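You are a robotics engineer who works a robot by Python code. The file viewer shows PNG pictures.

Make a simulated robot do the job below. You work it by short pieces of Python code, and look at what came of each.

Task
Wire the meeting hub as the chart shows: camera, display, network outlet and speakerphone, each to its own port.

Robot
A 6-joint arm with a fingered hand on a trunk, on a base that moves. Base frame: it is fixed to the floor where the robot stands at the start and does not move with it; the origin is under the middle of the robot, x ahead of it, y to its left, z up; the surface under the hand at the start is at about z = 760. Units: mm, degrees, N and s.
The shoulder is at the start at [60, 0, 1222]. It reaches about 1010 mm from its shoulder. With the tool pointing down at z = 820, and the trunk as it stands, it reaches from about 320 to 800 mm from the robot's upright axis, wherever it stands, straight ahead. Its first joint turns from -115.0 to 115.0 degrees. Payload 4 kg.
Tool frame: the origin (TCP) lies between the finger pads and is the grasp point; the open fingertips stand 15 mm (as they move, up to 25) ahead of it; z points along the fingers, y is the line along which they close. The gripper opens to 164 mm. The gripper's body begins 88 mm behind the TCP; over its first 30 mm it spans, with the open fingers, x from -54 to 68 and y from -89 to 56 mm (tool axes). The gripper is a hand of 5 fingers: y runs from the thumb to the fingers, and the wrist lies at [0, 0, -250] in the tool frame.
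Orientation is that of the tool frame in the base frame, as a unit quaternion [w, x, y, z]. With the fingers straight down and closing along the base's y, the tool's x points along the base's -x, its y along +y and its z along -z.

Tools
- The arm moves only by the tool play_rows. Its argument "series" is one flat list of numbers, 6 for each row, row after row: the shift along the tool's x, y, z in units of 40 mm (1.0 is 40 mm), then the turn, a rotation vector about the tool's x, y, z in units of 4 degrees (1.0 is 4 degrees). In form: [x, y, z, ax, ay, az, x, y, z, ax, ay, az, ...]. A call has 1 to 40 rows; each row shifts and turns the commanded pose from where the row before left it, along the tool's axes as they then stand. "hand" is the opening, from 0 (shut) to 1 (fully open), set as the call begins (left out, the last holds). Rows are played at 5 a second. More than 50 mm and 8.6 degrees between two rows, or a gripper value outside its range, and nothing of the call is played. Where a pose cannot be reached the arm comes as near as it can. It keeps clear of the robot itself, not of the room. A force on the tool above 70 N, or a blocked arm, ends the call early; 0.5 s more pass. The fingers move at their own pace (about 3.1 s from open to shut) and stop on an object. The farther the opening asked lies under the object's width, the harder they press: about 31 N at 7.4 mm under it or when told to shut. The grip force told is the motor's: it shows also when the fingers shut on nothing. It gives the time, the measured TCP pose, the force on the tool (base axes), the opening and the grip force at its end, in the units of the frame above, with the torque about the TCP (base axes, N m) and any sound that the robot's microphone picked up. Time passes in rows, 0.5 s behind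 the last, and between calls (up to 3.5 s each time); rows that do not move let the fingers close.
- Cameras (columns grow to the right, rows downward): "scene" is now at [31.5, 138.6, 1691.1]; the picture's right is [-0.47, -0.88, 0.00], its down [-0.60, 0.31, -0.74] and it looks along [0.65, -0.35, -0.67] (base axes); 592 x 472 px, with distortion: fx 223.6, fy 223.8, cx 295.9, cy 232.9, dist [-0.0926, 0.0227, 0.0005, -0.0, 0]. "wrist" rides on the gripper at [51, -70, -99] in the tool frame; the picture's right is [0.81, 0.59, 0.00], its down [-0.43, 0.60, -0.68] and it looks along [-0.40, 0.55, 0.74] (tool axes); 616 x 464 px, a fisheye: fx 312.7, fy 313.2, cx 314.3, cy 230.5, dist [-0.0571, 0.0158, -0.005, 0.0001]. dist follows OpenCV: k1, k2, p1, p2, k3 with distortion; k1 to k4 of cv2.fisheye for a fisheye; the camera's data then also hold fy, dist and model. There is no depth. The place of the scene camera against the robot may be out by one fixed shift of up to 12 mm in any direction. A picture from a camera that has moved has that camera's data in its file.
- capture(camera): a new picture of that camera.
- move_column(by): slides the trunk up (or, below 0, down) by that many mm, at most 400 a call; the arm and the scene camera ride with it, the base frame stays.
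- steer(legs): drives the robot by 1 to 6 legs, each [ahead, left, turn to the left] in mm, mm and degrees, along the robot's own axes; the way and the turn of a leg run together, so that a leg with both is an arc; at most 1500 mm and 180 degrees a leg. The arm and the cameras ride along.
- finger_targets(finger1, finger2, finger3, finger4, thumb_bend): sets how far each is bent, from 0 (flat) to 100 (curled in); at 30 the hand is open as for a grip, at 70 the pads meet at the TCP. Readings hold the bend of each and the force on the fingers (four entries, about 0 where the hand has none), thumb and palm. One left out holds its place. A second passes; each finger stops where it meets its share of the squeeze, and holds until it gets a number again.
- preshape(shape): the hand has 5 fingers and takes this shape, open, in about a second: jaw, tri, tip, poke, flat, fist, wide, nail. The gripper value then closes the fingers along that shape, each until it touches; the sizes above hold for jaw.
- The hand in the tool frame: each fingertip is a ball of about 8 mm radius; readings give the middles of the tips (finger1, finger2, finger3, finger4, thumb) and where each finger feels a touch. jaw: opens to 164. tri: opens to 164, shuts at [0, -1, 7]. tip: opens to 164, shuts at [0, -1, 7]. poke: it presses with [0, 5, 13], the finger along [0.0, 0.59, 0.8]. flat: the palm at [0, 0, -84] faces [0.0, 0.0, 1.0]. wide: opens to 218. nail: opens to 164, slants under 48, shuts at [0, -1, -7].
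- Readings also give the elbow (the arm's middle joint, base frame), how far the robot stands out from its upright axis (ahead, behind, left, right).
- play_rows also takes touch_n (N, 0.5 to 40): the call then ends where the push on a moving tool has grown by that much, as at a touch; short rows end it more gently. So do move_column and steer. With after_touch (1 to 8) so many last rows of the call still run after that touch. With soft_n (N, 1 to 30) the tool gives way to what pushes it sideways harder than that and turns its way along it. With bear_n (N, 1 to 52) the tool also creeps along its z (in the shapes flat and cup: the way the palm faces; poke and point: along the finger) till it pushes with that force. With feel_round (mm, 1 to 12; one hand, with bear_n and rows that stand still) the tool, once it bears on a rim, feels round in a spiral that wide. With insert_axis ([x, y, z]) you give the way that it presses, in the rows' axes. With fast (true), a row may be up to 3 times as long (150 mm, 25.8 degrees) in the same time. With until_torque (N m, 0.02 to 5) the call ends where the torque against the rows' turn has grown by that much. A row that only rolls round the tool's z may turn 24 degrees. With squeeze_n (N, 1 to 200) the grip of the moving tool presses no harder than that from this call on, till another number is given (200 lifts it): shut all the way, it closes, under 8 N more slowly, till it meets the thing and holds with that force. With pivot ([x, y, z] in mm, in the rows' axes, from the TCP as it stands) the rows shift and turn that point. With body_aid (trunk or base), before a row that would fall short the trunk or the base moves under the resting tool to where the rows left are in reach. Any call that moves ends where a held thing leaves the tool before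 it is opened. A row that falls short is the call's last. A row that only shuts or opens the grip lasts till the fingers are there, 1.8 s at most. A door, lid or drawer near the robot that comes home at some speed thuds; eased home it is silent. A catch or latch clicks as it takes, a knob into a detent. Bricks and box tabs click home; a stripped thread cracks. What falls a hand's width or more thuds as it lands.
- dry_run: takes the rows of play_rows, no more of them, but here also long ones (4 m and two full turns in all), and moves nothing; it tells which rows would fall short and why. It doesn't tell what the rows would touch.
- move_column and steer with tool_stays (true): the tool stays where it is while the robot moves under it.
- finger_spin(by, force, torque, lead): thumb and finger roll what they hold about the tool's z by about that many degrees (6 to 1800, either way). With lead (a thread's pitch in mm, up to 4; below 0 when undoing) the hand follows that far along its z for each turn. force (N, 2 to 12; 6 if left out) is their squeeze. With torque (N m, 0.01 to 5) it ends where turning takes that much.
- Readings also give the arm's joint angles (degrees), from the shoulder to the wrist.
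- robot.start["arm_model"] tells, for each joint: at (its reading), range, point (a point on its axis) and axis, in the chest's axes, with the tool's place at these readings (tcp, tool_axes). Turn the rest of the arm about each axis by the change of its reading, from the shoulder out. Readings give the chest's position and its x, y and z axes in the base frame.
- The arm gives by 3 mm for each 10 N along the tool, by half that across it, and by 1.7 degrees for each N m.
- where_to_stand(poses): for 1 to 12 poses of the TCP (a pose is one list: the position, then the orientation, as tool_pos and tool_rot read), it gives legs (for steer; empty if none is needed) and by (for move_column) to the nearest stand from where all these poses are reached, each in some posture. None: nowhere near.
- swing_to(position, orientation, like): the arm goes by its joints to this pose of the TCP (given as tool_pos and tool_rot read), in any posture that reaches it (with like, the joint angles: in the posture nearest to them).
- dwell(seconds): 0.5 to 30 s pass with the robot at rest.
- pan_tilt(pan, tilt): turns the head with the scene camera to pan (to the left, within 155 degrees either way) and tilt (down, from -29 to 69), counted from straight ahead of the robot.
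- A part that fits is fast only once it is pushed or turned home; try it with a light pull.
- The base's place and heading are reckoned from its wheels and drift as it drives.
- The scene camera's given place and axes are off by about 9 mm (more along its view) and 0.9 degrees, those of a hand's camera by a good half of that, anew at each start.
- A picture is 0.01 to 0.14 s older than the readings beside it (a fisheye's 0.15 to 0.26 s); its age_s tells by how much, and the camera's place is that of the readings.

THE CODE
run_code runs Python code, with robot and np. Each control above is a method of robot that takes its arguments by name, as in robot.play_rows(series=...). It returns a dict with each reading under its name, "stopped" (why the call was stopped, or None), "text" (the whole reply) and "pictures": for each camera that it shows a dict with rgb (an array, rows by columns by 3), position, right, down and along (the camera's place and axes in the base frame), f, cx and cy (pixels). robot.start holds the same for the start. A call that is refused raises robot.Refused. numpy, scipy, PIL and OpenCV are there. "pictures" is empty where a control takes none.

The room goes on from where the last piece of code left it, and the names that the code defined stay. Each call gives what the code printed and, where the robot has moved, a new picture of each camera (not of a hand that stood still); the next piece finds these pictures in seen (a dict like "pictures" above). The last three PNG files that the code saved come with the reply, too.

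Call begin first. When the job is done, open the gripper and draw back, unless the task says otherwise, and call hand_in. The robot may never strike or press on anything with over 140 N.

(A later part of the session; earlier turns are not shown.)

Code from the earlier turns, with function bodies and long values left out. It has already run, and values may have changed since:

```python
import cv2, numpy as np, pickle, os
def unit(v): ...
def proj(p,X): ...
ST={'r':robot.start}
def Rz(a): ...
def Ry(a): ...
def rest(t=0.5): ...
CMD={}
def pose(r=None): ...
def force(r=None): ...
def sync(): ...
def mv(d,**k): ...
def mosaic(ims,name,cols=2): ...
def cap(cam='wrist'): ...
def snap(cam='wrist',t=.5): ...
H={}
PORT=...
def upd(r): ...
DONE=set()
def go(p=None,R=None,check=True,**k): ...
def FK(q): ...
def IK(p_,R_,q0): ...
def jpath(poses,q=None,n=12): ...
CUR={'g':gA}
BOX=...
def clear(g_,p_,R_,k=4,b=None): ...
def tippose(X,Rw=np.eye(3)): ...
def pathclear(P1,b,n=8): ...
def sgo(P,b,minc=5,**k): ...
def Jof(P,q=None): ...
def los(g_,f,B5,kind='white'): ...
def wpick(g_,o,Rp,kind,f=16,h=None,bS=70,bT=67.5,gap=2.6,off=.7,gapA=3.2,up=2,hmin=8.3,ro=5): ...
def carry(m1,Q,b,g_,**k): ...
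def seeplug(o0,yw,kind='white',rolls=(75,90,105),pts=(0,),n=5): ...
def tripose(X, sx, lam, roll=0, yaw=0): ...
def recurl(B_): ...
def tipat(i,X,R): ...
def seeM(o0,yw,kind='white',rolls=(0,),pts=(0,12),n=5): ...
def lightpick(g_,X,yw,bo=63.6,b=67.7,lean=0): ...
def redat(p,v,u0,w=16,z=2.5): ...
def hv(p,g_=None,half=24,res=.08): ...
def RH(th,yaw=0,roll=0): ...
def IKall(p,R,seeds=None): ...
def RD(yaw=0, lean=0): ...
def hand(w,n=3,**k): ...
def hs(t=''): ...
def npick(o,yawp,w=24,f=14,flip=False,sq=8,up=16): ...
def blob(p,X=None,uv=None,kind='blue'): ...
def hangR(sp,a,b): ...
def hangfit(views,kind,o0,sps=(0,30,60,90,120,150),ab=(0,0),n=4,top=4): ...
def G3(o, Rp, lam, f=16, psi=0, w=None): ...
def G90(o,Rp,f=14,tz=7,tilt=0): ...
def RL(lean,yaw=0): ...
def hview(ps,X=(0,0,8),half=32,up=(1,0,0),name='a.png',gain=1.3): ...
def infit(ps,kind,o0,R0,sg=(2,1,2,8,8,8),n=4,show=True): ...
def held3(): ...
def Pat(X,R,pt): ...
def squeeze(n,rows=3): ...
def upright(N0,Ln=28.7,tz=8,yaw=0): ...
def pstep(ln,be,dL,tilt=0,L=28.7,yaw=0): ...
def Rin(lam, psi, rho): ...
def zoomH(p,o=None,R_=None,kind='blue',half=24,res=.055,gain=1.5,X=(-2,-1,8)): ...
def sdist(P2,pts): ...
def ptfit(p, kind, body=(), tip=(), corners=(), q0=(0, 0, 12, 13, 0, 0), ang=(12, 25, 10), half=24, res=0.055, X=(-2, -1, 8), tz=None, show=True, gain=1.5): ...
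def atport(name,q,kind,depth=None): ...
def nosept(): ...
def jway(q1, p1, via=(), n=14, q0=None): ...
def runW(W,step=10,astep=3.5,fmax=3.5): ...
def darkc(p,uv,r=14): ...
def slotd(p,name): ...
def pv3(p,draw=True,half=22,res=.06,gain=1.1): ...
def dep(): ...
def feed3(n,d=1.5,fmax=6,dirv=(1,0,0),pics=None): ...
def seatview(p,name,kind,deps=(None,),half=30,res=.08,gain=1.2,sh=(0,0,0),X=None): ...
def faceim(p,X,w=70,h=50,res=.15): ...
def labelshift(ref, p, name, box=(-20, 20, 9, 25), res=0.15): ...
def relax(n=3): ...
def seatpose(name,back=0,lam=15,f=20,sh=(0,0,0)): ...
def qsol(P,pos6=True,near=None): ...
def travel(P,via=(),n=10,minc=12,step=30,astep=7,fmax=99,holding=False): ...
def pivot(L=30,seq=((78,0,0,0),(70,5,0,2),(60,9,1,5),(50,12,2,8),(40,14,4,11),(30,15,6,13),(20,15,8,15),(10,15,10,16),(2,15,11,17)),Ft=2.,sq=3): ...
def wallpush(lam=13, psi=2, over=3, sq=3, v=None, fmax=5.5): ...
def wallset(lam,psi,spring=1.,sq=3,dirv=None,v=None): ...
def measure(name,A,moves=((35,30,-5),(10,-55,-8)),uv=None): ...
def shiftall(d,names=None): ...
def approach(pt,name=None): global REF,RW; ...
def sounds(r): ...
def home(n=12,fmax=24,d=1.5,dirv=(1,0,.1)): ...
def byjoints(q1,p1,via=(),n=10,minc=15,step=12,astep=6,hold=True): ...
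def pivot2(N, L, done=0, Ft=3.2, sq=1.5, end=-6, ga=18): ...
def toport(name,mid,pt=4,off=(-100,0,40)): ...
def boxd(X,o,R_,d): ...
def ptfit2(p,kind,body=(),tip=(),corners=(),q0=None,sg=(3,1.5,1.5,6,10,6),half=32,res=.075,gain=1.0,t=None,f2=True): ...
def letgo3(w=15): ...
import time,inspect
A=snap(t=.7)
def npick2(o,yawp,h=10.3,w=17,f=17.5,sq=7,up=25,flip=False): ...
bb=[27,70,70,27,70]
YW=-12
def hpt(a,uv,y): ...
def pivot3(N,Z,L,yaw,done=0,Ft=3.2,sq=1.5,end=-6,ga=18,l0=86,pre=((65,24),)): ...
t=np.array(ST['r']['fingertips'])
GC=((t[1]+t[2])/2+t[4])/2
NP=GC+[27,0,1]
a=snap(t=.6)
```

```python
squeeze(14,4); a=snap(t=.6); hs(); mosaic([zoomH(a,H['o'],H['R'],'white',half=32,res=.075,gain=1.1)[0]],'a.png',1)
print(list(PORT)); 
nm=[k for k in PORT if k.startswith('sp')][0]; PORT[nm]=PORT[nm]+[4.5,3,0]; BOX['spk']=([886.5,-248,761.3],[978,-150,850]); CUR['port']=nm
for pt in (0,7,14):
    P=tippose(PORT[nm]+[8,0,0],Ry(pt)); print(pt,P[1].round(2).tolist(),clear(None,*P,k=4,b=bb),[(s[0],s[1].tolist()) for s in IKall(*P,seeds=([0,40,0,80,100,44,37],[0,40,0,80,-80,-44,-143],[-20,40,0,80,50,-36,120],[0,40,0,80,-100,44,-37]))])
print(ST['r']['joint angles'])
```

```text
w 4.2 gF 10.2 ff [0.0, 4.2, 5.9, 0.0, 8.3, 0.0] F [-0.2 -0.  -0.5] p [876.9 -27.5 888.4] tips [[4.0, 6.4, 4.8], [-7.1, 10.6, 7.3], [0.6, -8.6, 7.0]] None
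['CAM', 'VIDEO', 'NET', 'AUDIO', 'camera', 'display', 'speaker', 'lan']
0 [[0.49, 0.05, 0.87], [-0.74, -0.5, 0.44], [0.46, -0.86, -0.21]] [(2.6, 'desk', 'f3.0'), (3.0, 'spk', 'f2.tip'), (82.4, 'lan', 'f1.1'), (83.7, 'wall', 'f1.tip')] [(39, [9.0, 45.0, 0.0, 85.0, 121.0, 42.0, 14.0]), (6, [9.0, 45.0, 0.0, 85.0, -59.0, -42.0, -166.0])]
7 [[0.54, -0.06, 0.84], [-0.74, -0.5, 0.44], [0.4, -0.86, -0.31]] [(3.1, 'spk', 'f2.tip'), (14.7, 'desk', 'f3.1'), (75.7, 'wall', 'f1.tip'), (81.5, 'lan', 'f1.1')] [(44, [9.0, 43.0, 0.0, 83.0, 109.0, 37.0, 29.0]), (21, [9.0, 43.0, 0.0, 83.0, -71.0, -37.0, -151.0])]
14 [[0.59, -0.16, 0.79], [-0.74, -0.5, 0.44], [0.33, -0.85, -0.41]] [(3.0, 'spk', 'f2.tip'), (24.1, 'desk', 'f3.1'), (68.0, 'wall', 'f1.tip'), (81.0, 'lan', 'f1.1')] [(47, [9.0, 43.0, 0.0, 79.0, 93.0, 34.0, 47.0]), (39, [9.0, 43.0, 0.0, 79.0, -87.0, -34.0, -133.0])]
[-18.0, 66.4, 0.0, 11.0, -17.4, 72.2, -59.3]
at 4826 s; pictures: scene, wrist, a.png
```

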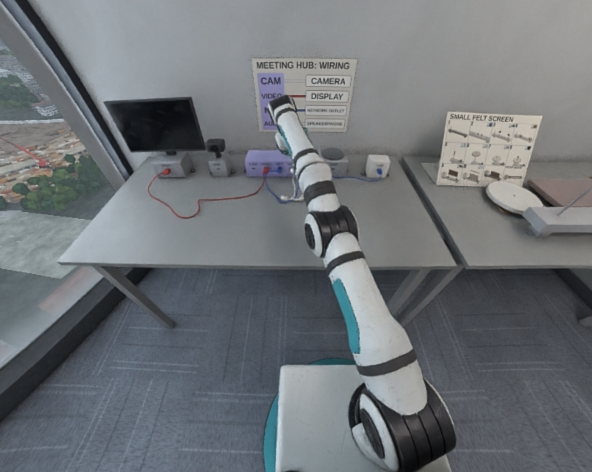

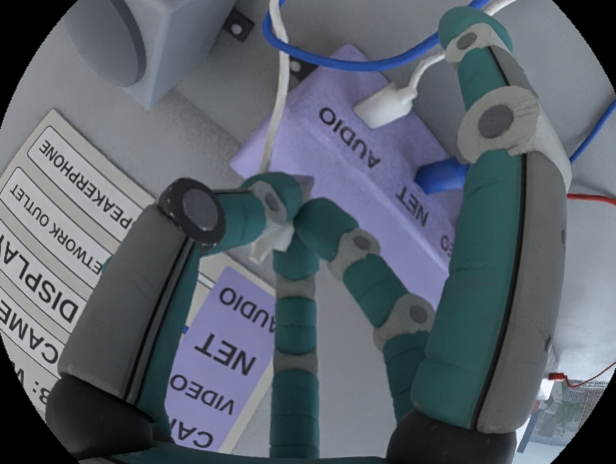

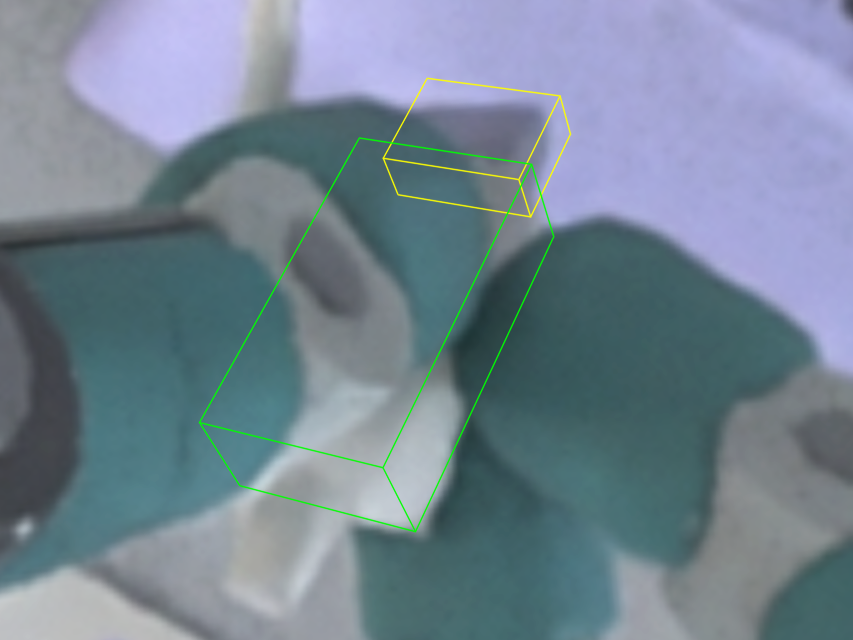

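```python
P=tippose(PORT['speaker']+[-90,0,40],Ry(4)); S=IKall(*P,seeds=([9,45,0,85,121,42,14],)); print(S); q1=S[0][1]
mv([-25,-5,3],step=6,show=False)
ok_=byjoints([0,62,-40],[780,-90,880],n=5,step=12,astep=5) and byjoints([50,58,-10],[765,-150,875],n=6,step=12,astep=5) and byjoints(q1[4:],P[0],n=8,step=12,astep=4)
A=snap(t=.8); hs(); mosaic([zoomH(A,H['o'],H['R'],'white',half=32,res=.075,gain=1.1)[0]],'a.png',1); print(proj(A,PORT['speaker'][None]))
```

```text
[(39, array([ 11.,  27.,   0., 106., 118.,  42.,  16.]))]
Traceback (most recent call last):
  File "code576", line 2, in <module>
    mv([-25,-5,3],step=6,show=False)
    ~~^^^^^^^^^^^^^^^^^^^^^^^^^^^^^^
  File "code77", line 5, in go
    if check and (np.linalg.norm(p_-CMD['p'])>25 or np.linalg.norm(rv(R_@CMD['R'].T))>8): ok(dry(p_,R_))
                                                                                          ~~^^^^^^^^^^^^
  File "code64", line 3, in ok
    if 'every row' not in t: raise RuntimeError(t)
                             ^^^^^^^^^^^^^^^^^^^^^
RuntimeError: would fall short: row 1 (row 1: joint 3 at its end (1 is at the shoulder); short by 19.0 mm and 0.0 degrees; another posture of the arm reaches the last pose; with body_aid the robot looks for a place from which the rows are in reach)
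at 4826 s; pictures: scene, wrist
```

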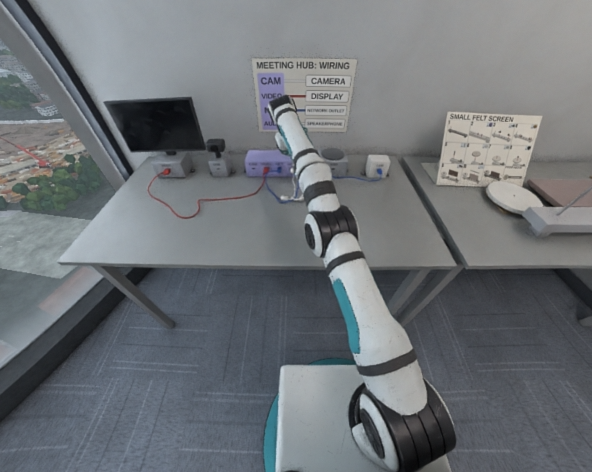

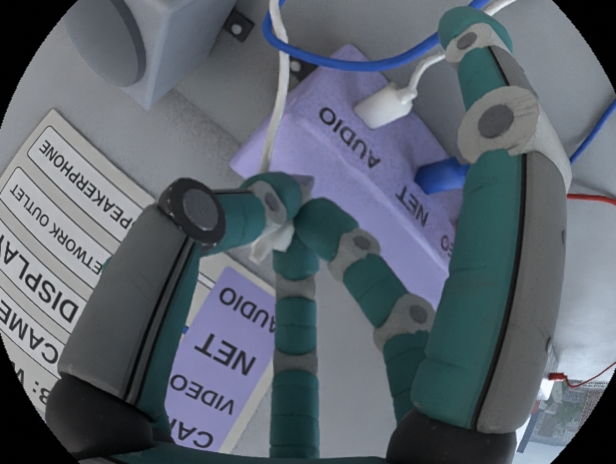

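```python
q0=np.array(ST['r']['joint angles']); Pt=CMD['p']+[-25,-5,5]; q=IK(Pt,CMD['R'],np.array([-18,45,0,55,-20,50,-55.])); print(q.round(1))
pp=[FK(q0+(q-q0)*f) for f in np.linspace(0,1,7)]; print([p[0].round() .tolist() for p in pp]); cl=min(clear(None,*p,k=1,b=bb)[0] for p in pp); print(cl)
assert cl[0]>10
from scipy.spatial.transform import Rotation as Rot
qq=Rot.from_matrix(CMD['R']).as_quat(); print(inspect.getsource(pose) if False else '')
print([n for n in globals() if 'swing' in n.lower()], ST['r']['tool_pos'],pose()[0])
```

```text
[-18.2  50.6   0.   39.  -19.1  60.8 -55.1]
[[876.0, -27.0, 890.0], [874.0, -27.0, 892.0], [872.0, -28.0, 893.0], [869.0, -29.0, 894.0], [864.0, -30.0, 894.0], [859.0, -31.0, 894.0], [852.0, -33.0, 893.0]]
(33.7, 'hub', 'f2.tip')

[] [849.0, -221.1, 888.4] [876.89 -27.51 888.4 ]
at 4826 s; pictures: none, as the robot has not moved
```

```python
def swing(Pt,Rt,like):
    r=ST['r']; w=r['tool_rot']; Rr=Rot.from_quat([*w[1:],w[0]]).as_matrix(); p0,R0=pose(); M=Rr@R0.T; x=Rot.from_matrix(M@Rt).as_quat()
    upd(robot.swing_to(position=(np.array(r['tool_pos'])+M@(np.array(Pt)-p0)).tolist(),orientation=[x[3],*x[:3]],like=[float(v) for v in like])); rest(.5); sync(); hs(); print(ST['r']['joint angles'])
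swing(Pt,CMD['R'],q)
assert held3()
ok_=byjoints([0,62,-40],[780,-90,880],n=5,step=12,astep=5) and byjoints([50,58,-10],[765,-150,875],n=6,step=12,astep=5) and byjoints(q1[4:],P[0],n=8,step=12,astep=4)
A=snap(t=.8); hs(); mosaic([zoomH(A,H['o'],H['R'],'white',half=32,res=.075,gain=1.1)[0]],'a.png',1); print(proj(A,PORT['speaker'][None]))
```

```text
w 4.2 gF 10.6 ff [0.0, 4.2, 5.8, 0.1, 8.3, 0.0] F [ 0.1 -0.4 -0. ] p [851.8 -32.  894. ] tips [[4.0, 6.4, 4.8], [-7.1, 10.6, 7.3], [0.6, -8.6, 7.0]] None
[-18.2, 49.7, 0.0, 40.4, -19.3, 60.2, -54.7]
J [-10.  38.   0.  58.  -0.  62. -40.]
J [  7.  33.   0.  76.  50.  58. -10.]
J [ 11.  26.   0. 106. 117.  42.  17.]
 w 4.3 gF 10.0 ff [0.1, 3.5, 7.5, 0.0, 8.8, 0.0] F [ 0.3  0.3 -0.3] p [ 769.5 -206.9  847.6] tips [[4.2, 5.5, 5.1], [-6.9, 10.6, 7.4], [0.4, -8.7, 5.9]] None
[[368.56 120.14]]
at 4850 s; pictures: scene, wrist, a.png
```

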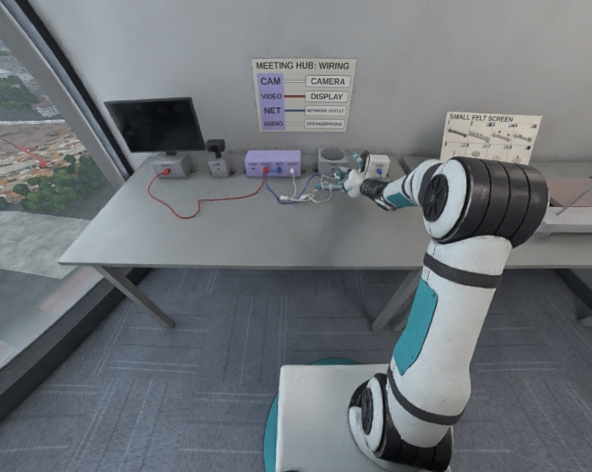

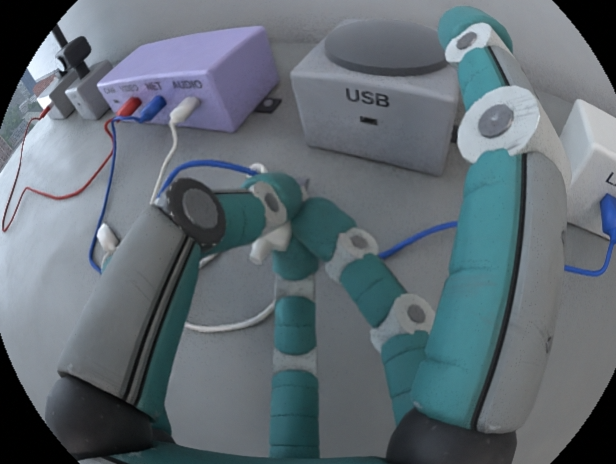

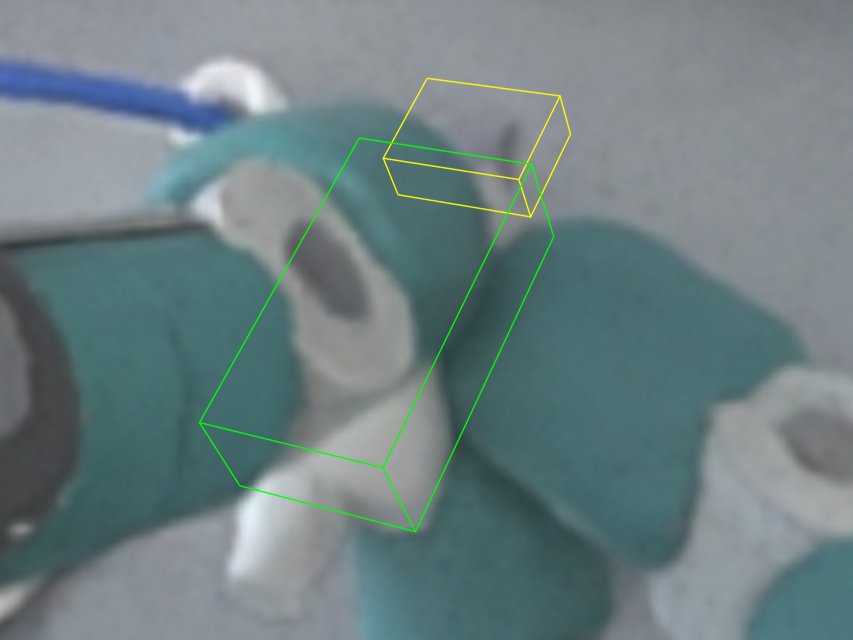

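```python
squeeze(18,4); A=snap(t=.6)
X=measure('speaker',A,moves=((35,25,-12),(8,-45,-8))); a=snap(t=.6); hs()
mosaic([zoomH(a,half=32,res=.075,gain=1.0)[0]],'a.png',1)
```

```text
clr (37.9, 'desk', 'f3.1')
clr (32.3, 'desk', 'f3.1')
speaker [ 884.9 -199.7  806.7] [[0.9, -0.4], [-0.9, 0.6], [-0.1, -0.1]] was [ 887.  -198.5  804.6]
 w 3.8 gF 12.3 ff [0.0, 2.8, 10.4, 0.1, 11.2, 0.0] F [ 0.1 -0.2 -0.5] p [ 811.5 -226.4  829.3] tips [[4.5, 3.4, 4.8], [-7.5, 8.6, 6.9], [0.4, -8.7, 5.9]] None
at 4858 s; pictures: scene, wrist, b.png, a.png
```

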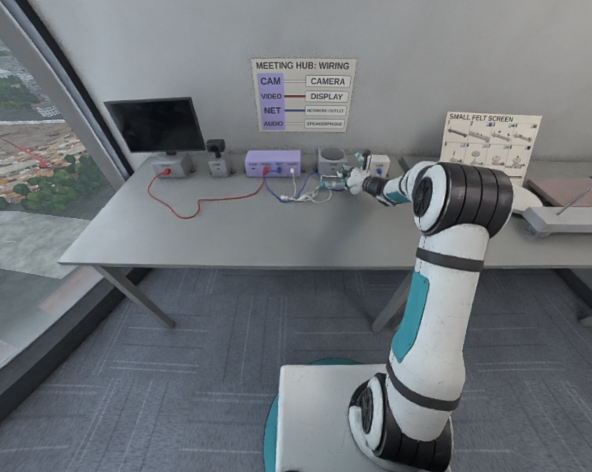

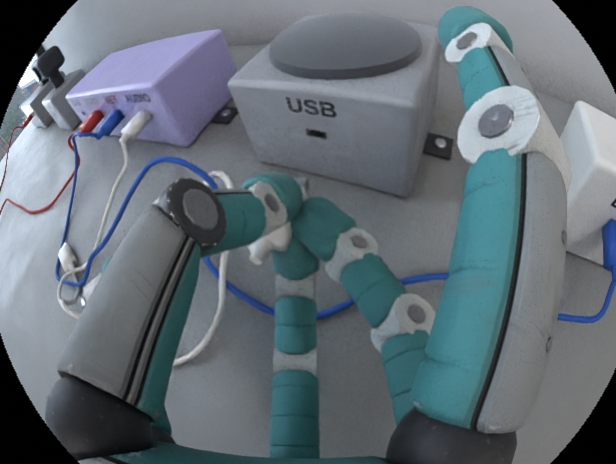

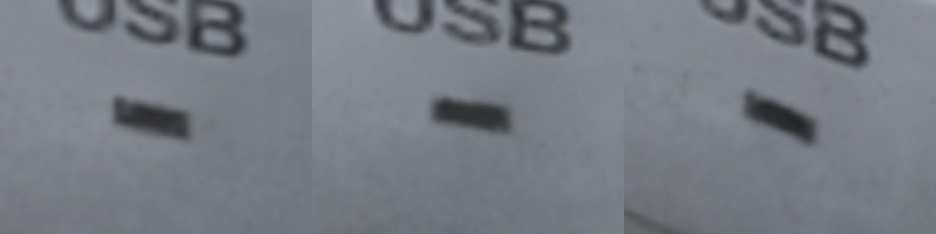

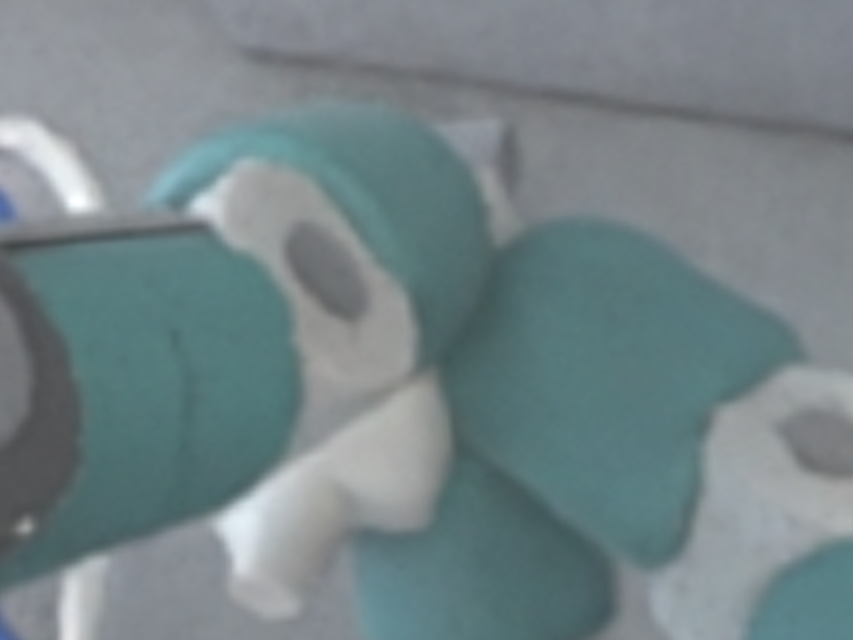

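```python
PORT['speaker']=np.array([885.5,-199.6,805.5]); BOX['spk']=([885.5,-250,761.3],[978,-150,850])
ptfit2(a,'white',body=[(436,505),(450,450),(518,228),(380,532)],tip=[(450,123),(497,120),(516,130),(519,170)],corners=[((-1,-1,-1),(428,531)),((-1,0,0),(312,488)),((-1,1,-1),(218,524))],q0=(-5.5,0,14,8,15,21),sg=(3,1.5,3,8,12,8))
```

```text
q [-6.7 -1.2 16.3  7.8 19.4 28.9] sd [0.5 0.3 0.5 1.6 1.1 3. ] res [ 0.6 -0.7  0.2  0.   0.   0.7  0.5  0.5 -0.9  0.9 -0.5  0.4  2.5 -1.5 -0.5 -0.4 -0.4 -0.8  0.8 -0.   0.4  1. ] tip [ 1.6 -1.3 29.5]
at 4858 s; pictures: a.png
```

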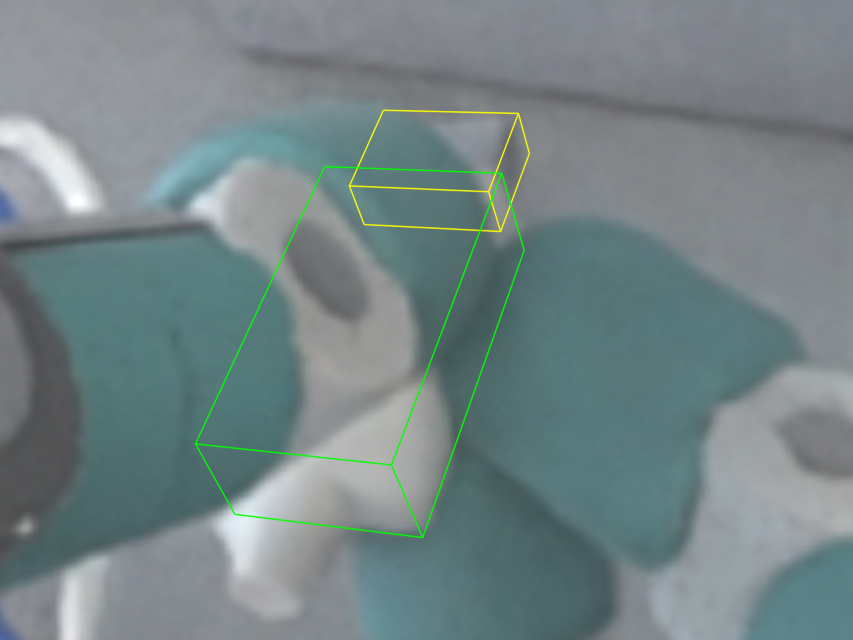

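```python
print([ (pt,clear(None,*tippose(PORT['speaker']+[8,0,0],Ry(pt)),k=2,b=bb)) for pt in (0,3,6)])
jpath([tippose(PORT['speaker']+[-22,0,6],Ry(3)),tippose(PORT['speaker']+[8,0,0],Ry(3))])
approach(3)
```

```text
[(0, [(-3.9, 'desk', 'f3.0'), (3.5, 'spk', 'f2.tip')]), (3, [(2.4, 'desk', 'f3.0'), (3.6, 'spk', 'f2.tip')]), (6, [(3.6, 'spk', 'f2.tip'), (8.7, 'desk', 'f3.0')])]
[  7.  38.   0.  97. 138.  41.   1.]  J7 1.0 18.0 min|J6| 41.0 J4max 97.0
[  7.  42.   0.  90. 137.  39.   3.]  J7 1.0 3.0 min|J6| 39.0 J4max 96.0
clr (8.4, 'desk', 'f3.0')
slot shift [ 0.  -0.7  0.3]
clr (2.6, 'desk', 'f3.0')
 w 3.3 gF 12.8 ff [0.0, 4.9, 8.0, 0.0, 10.2, 0.1] F [-0.2  0.3 -0.3] p [ 853.5 -208.1  809.9] tips [[4.5, 3.4, 4.8], [-7.2, 10.4, 7.2], [0.4, -8.7, 5.9]] None
at 4864 s; pictures: scene, wrist, b.png
```

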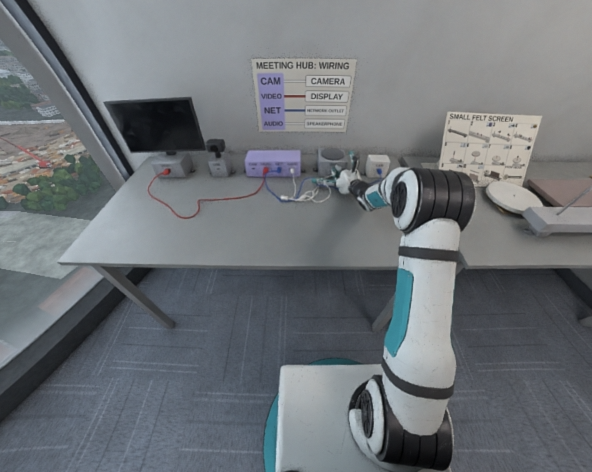

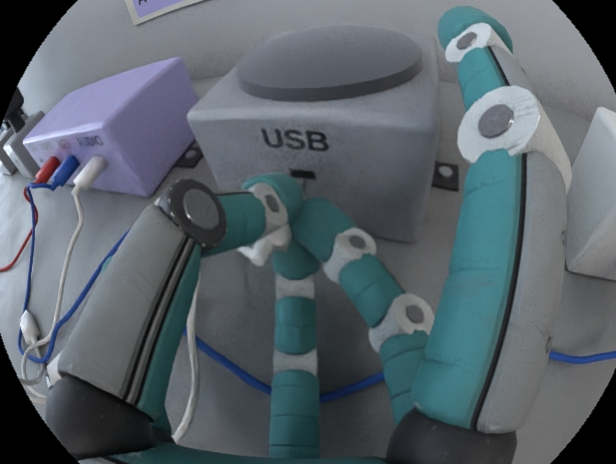

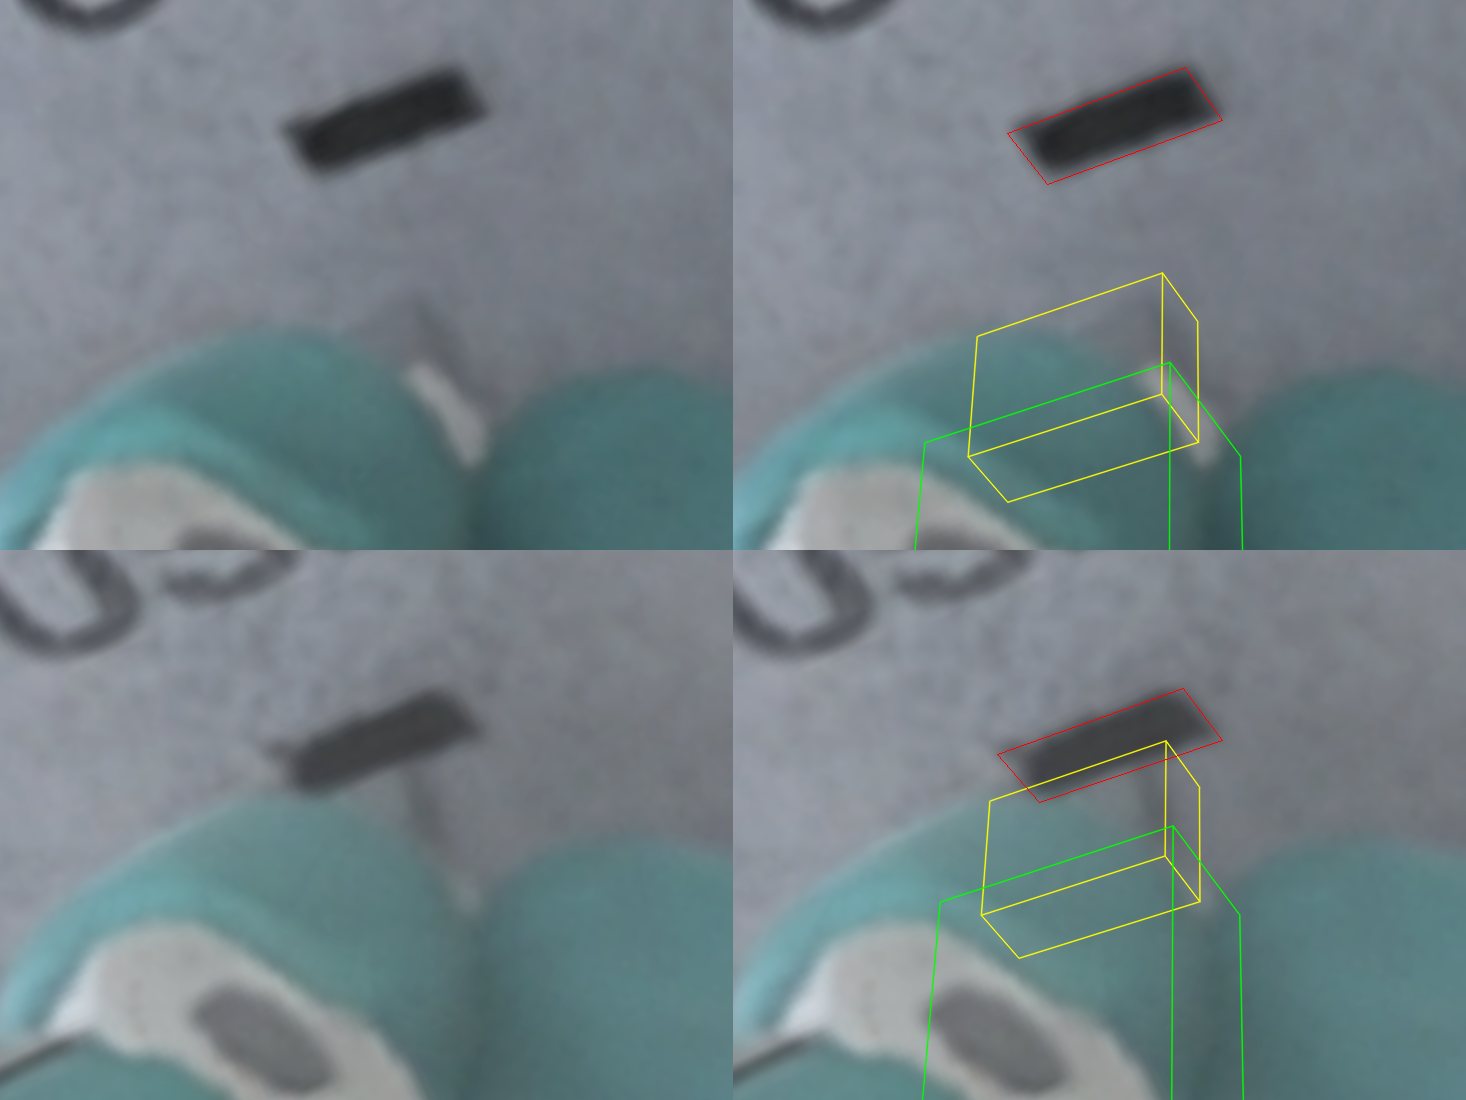

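```python
a=snap(t=.5); mosaic([zoomH(a,half=32,res=.075,gain=1.0)[0],zoomH(a,H['o'],H['R'],'white',half=32,res=.075,gain=1.0)[0]],'a.png',2); print(ST['r']['touch'])
```

```text
[None, [-1.1, 3.3, 9.6], [-5.0, 5.0, 5.9], None, [-1.9, -4.3, 6.6]]
at 4865 s; pictures: scene, wrist, a.png
```

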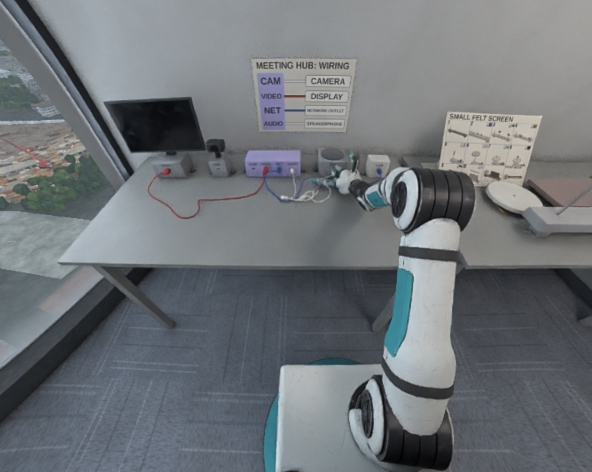

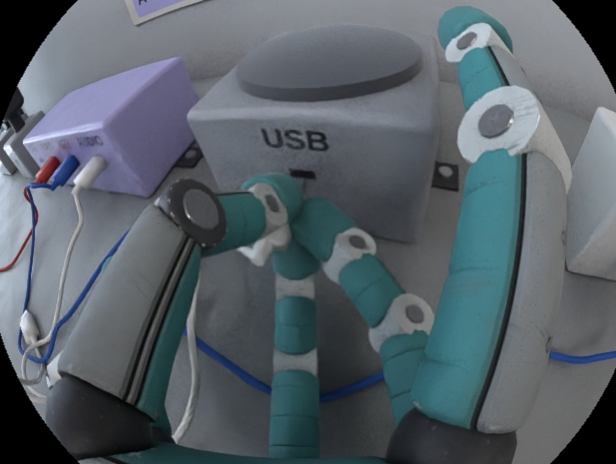

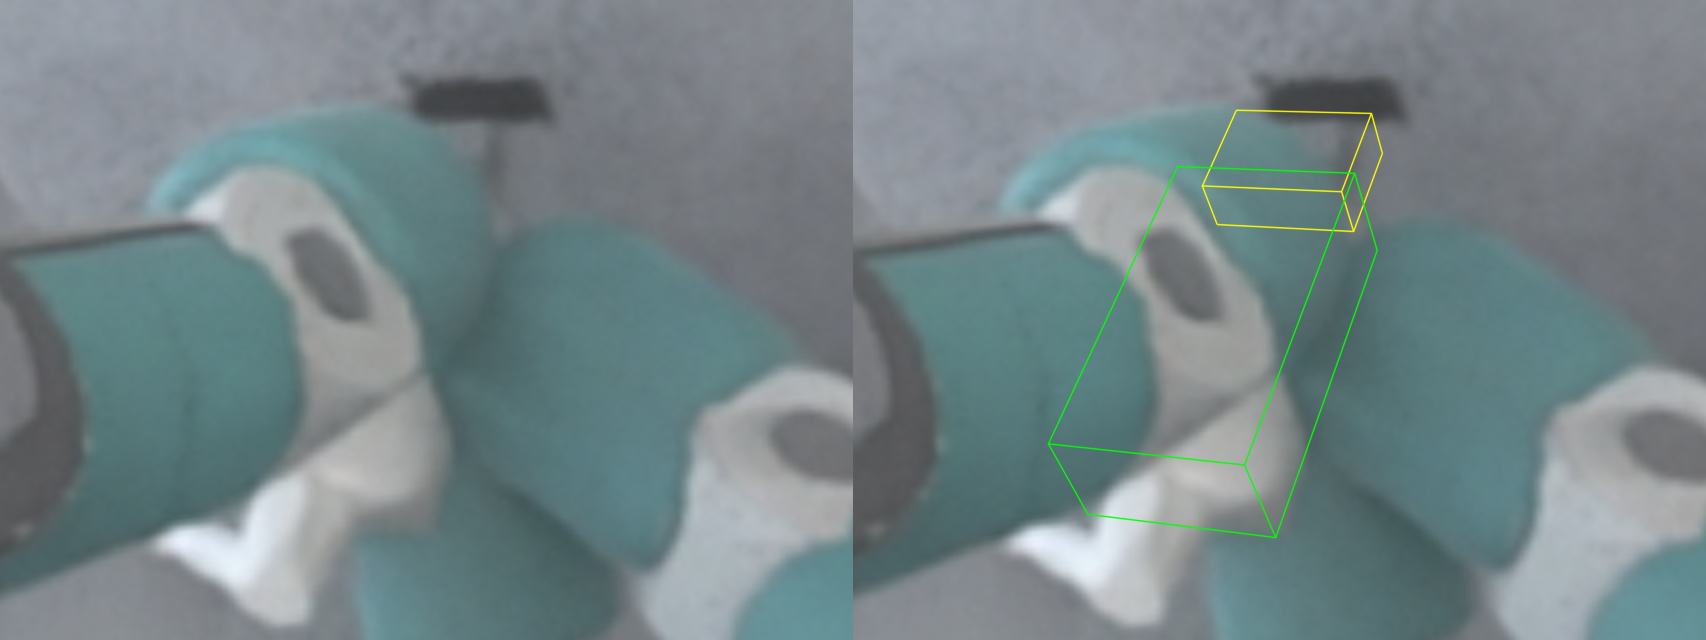

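```python
ptfit2(a,'white',body=[(438,505),(450,450),(503,232),(380,532)],tip=[(460,122),(490,123),(501,137),(501,175)],corners=[((-1,-1,-1),(432,531)),((-1,0,0),(315,490)),((-1.27,0,0),(279,598))],q0=(-6.5,-1,15,8,15,25),sg=(3,1.5,3,8,12,6))
jpath([tippose(PORT['speaker']+[-3,0,0],Ry(4)),tippose(PORT['speaker']+[9,0,0],Ry(4))]); print([ (pt,clear(None,*tippose(PORT['speaker']+[8,0,0],Ry(pt)),k=2,b=bb)) for pt in (2,4,6)])
```

```text
q [-8.  -1.1 17.   8.6 17.2 26.7] sd [0.6 0.4 0.5 1.8 1.1 4.1] res [ 0.3 -0.7 -0.9 -0.2  0.2 -0.1  0.6  0.7 -0.6  0.7 -0.3  1.   0.5 -1.5 -0.3  0.5 -0.5 -0.1  0.7  0.1  0.2  0.3] tip [ 0.  -1.9 30.5]
[  6.  40.   0.  93. 140.  37.   4.]  J7 3.0 4.0 min|J6| 37.0 J4max 93.0
[  6.  41.   0.  90. 139.  36.   5.]  J7 4.0 5.0 min|J6| 36.0 J4max 93.0
[(2, [(2.7, 'desk', 'f3.0'), (4.6, 'spk', 'f2.tip')]), (4, [(4.6, 'spk', 'f2.tip'), (7.0, 'desk', 'f3.0')]), (6, [(4.6, 'spk', 'f2.tip'), (11.4, 'desk', 'f3.0')])]
at 4865 s; pictures: a.png
```

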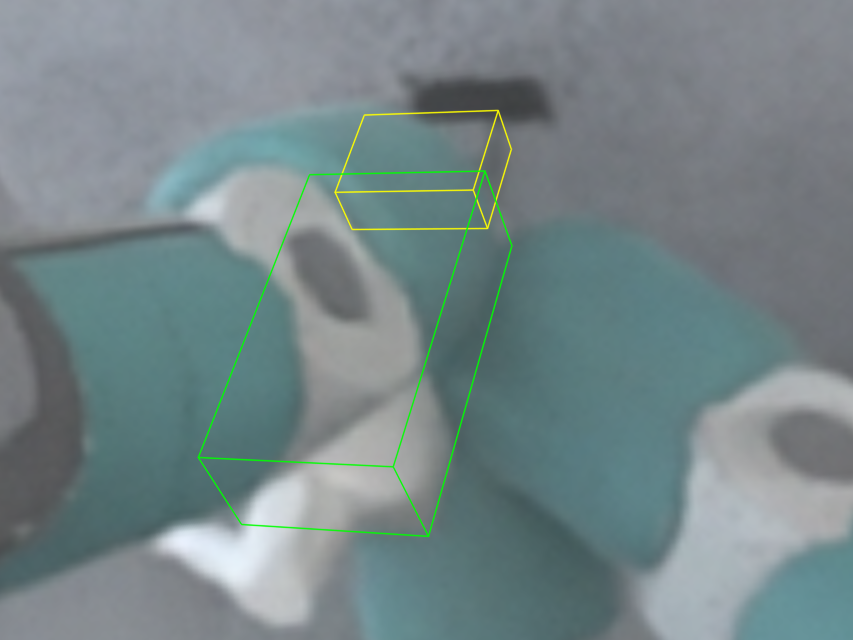

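```python
RW=Ry(2); sgo(tippose(PORT['speaker']+[-3.5,-.5,-.3],RW),bb,step=1.5,minc=-3,touch_n=3); pics=[snap(t=.6)]
feed3(8,1.3,5,pics=pics); mosaic([pv3(p,False,res=.1) for p in [pics[0]]+pics[-5:]],'a.png',3)
```

```text
clr (2.4, 'desk', 'f3.0')
tip [-0.5  0.4 -0.9] F [-0.2  0.4 -0.1] ff [0.0, 4.8, 8.1, 0.0, 10.3] w 3.3
tip [-0.4  1.2  0.4] F [ 0.2 -0.   0.1] ff [0.0, 4.9, 8.1, 0.0, 10.3] w 3.3
tip [-0.3 -0.3 -0.9] F [ 0.4 -0.  -0.2] ff [0.0, 4.8, 8.0, 0.1, 10.2] w 3.3
tip [ 1.8 -0.7 -1.1] F [-1.  -0.2  0.6] ff [0.1, 4.8, 8.0, 0.1, 10.8] w 3.3
tip [ 3.3 -0.4 -0.9] F [-2.3  0.4 -0. ] ff [0.0, 6.8, 10.4, 0.0, 14.2] w 3.3
tip [ 4.7  0.1 -0.2] F [-2.7 -0.5  0.3] ff [0.1, 7.7, 12.0, 0.0, 16.2] w 3.7
tip [ 4.8 -1.6  0.2] F [-3.6 -0.6  0.7] ff [0.0, 7.6, 12.3, 0.0, 16.5] w 3.7
tip [ 3.3 -1.1  0.1] F [-5.9 -0.7  0.6] ff [0.1, 6.8, 12.6, 0.0, 16.8] w 3.7
at 4875 s; pictures: scene, wrist, a.png
```

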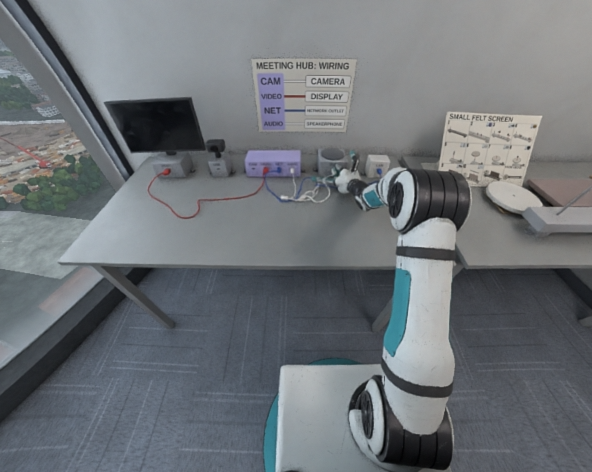

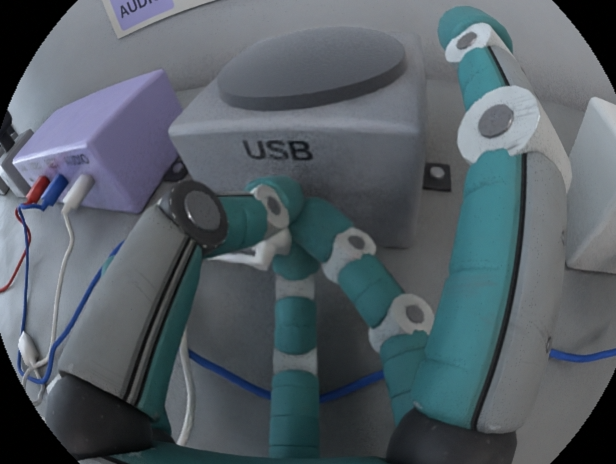

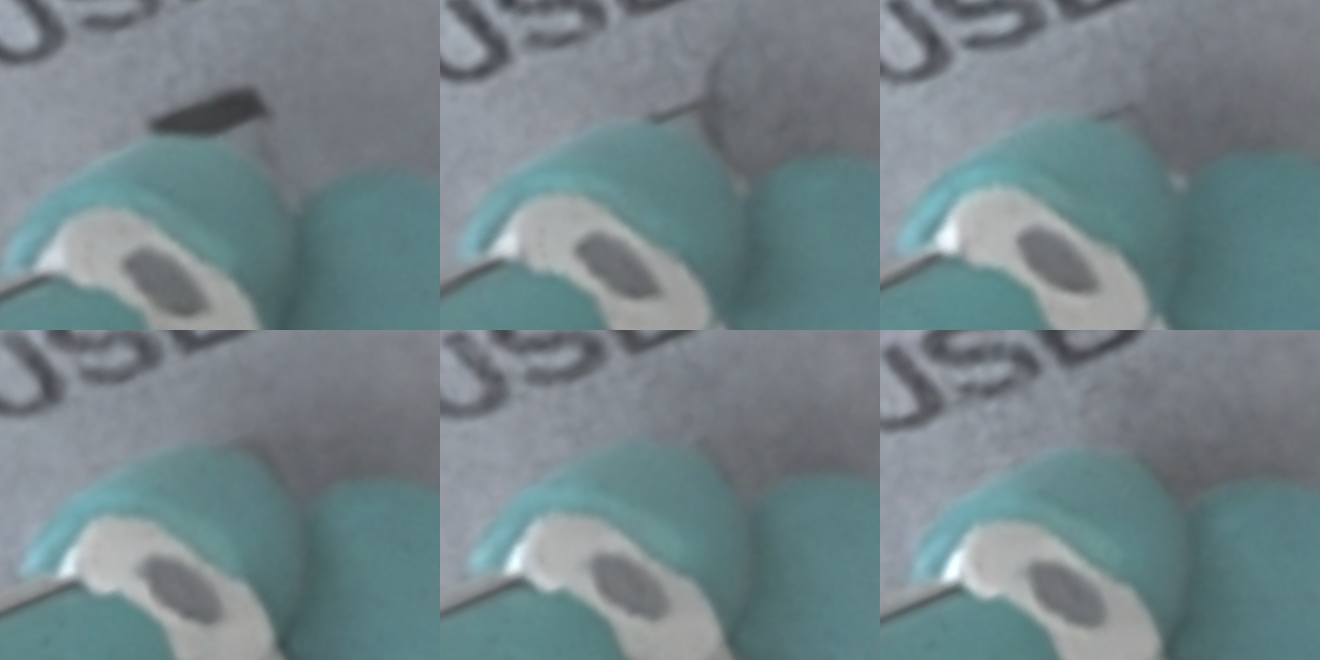

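```python
print(home(n=7,fmax=12.5,d=1.3,dirv=(1,0,.03))); a=cap(); mosaic([zoomH(a,H['o'],H['R'],'white',half=32,res=.075,gain=1.1)[0]],'a.png',1); print(ST['r']['touch'])
```

```text
tip [ 6.4 -1.3 -0.2] F [-6.6 -0.8  0.6] ff [0.0, 6.6, 13.0, 0.1, 17.2] w 3.7
tip [ 6.6 -2.  -1.1] F [-7.5 -0.9  1.4] ff [0.1, 6.8, 13.1, 0.0, 17.8] w 3.8
tip [ 7.5 -1.3 -1.5] F [-9.1 -2.2  1.5] ff [0.0, 7.4, 13.1, 0.0, 18.1] w 3.8
tip [ 8.  -2.7 -0.7] F [-10.7  -1.8   1.5] ff [0.0, 7.5, 13.4, 0.0, 18.7] w 3.8
tip [ 9.5 -1.5 -1.3] F [-11.6  -2.2   1.4] ff [0.0, 7.5, 13.7, 0.0, 18.7] w 4.2
tip [11.4 -1.8 -0.4] F [-12.1  -1.9   0.9] ff [0.0, 7.6, 13.7, 0.0, 18.4] w 4.2
   SOUND ['heard: snap']
tip [11.4 -0.2 -1. ] F [-11.7  -0.9   1.4] ff [0.1, 7.2, 13.5, 0.0, 18.5] w 4.2
after [-13.9  -1.3   1.7]
True
[None, [-1.6, 0.7, 5.9], [-5.2, 5.8, 5.9], None, [-1.8, -2.6, 5.9]]
at 4883 s; pictures: scene, wrist, a.png
```

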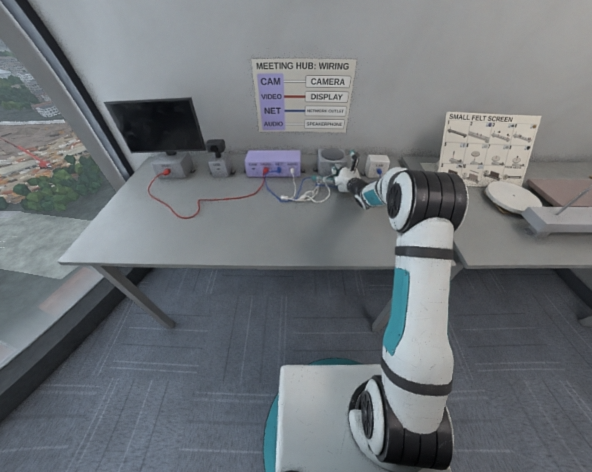

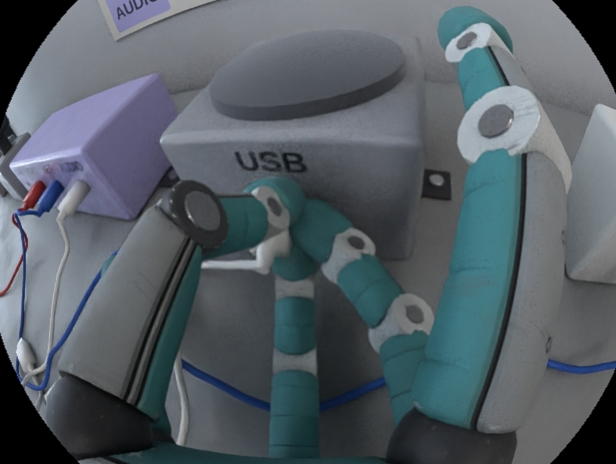

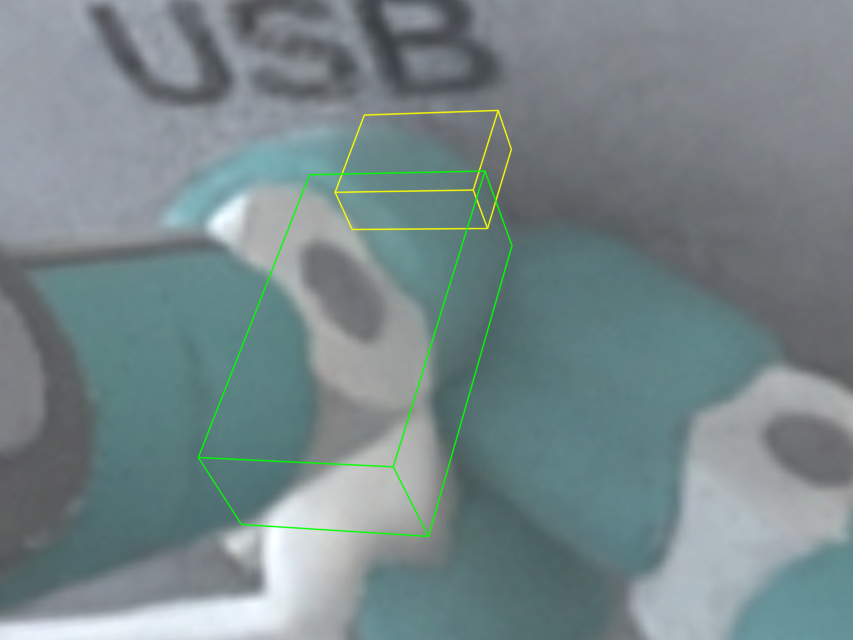

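```python
DONE.add('speaker'); BOX['spkplug']=([848,-208,798],[886,-191,811])
a,b=letgo3(); mv([-25,-20,12],step=6,touch_n=3,show=False); c=snap(); hs(); mv([-25,-5,50],step=12,show=False); d=snap(); hs()
mosaic([p['rgb'] for p in (a,b,c,d)],'b.png',2)
```

```text
relaxed [-0.4 -0.2  0.2]
relaxed [-2.  -0.4  0.2]
open w 15.2 gF 0.0 ff [0.0, 0.0, 0.2, 0.0, 0.0, 0.0] F [ 0.2  0.6 -0. ] p [ 865.8 -211.   809.2] tips [[9.2, 11.1, 6.8], [-8.9, 12.8, 7.0], [0.1, -16.3, 6.6]] None
 w 15.2 gF 0.2 ff [0.0, 0.0, 0.0, 0.1, 0.0, 0.0] F [ 0.1  0.1 -0.1] p [ 845.8 -209.9  810.1] tips [[9.2, 11.1, 6.8], [-8.4, 12.0, 6.5], [0.1, -16.3, 6.6]] None
 w 15.2 gF 0.0 ff [0.1, 0.1, 0.0, 0.0, 0.0, 0.1] F [-0.1 -0.3  0.2] p [ 804.9 -210.8  819.7] tips [[9.2, 11.1, 6.8], [-8.4, 12.0, 6.5], [0.1, -16.3, 6.6]] None
 w 15.2 gF 0.0 ff [0.0, 0.1, 0.1, 0.0, 0.0, 0.0] F [ 0.5 -0.2 -0.4] p [ 781.2 -229.   834.4] tips [[9.2, 11.1, 6.8], [-8.4, 12.0, 6.5], [0.1, -16.3, 6.6]] None
 w 15.2 gF 0.0 ff [0.1, 0.0, 0.0, 0.1, 0.1, 0.1] F [ 0.  -0.2  0.1] p [ 755.1 -236.2  883.7] tips [[9.2, 11.1, 6.8], [-8.4, 12.0, 6.5], [0.1, -16.3, 6.6]] None
at 4902 s; pictures: scene, wrist, b.png
```

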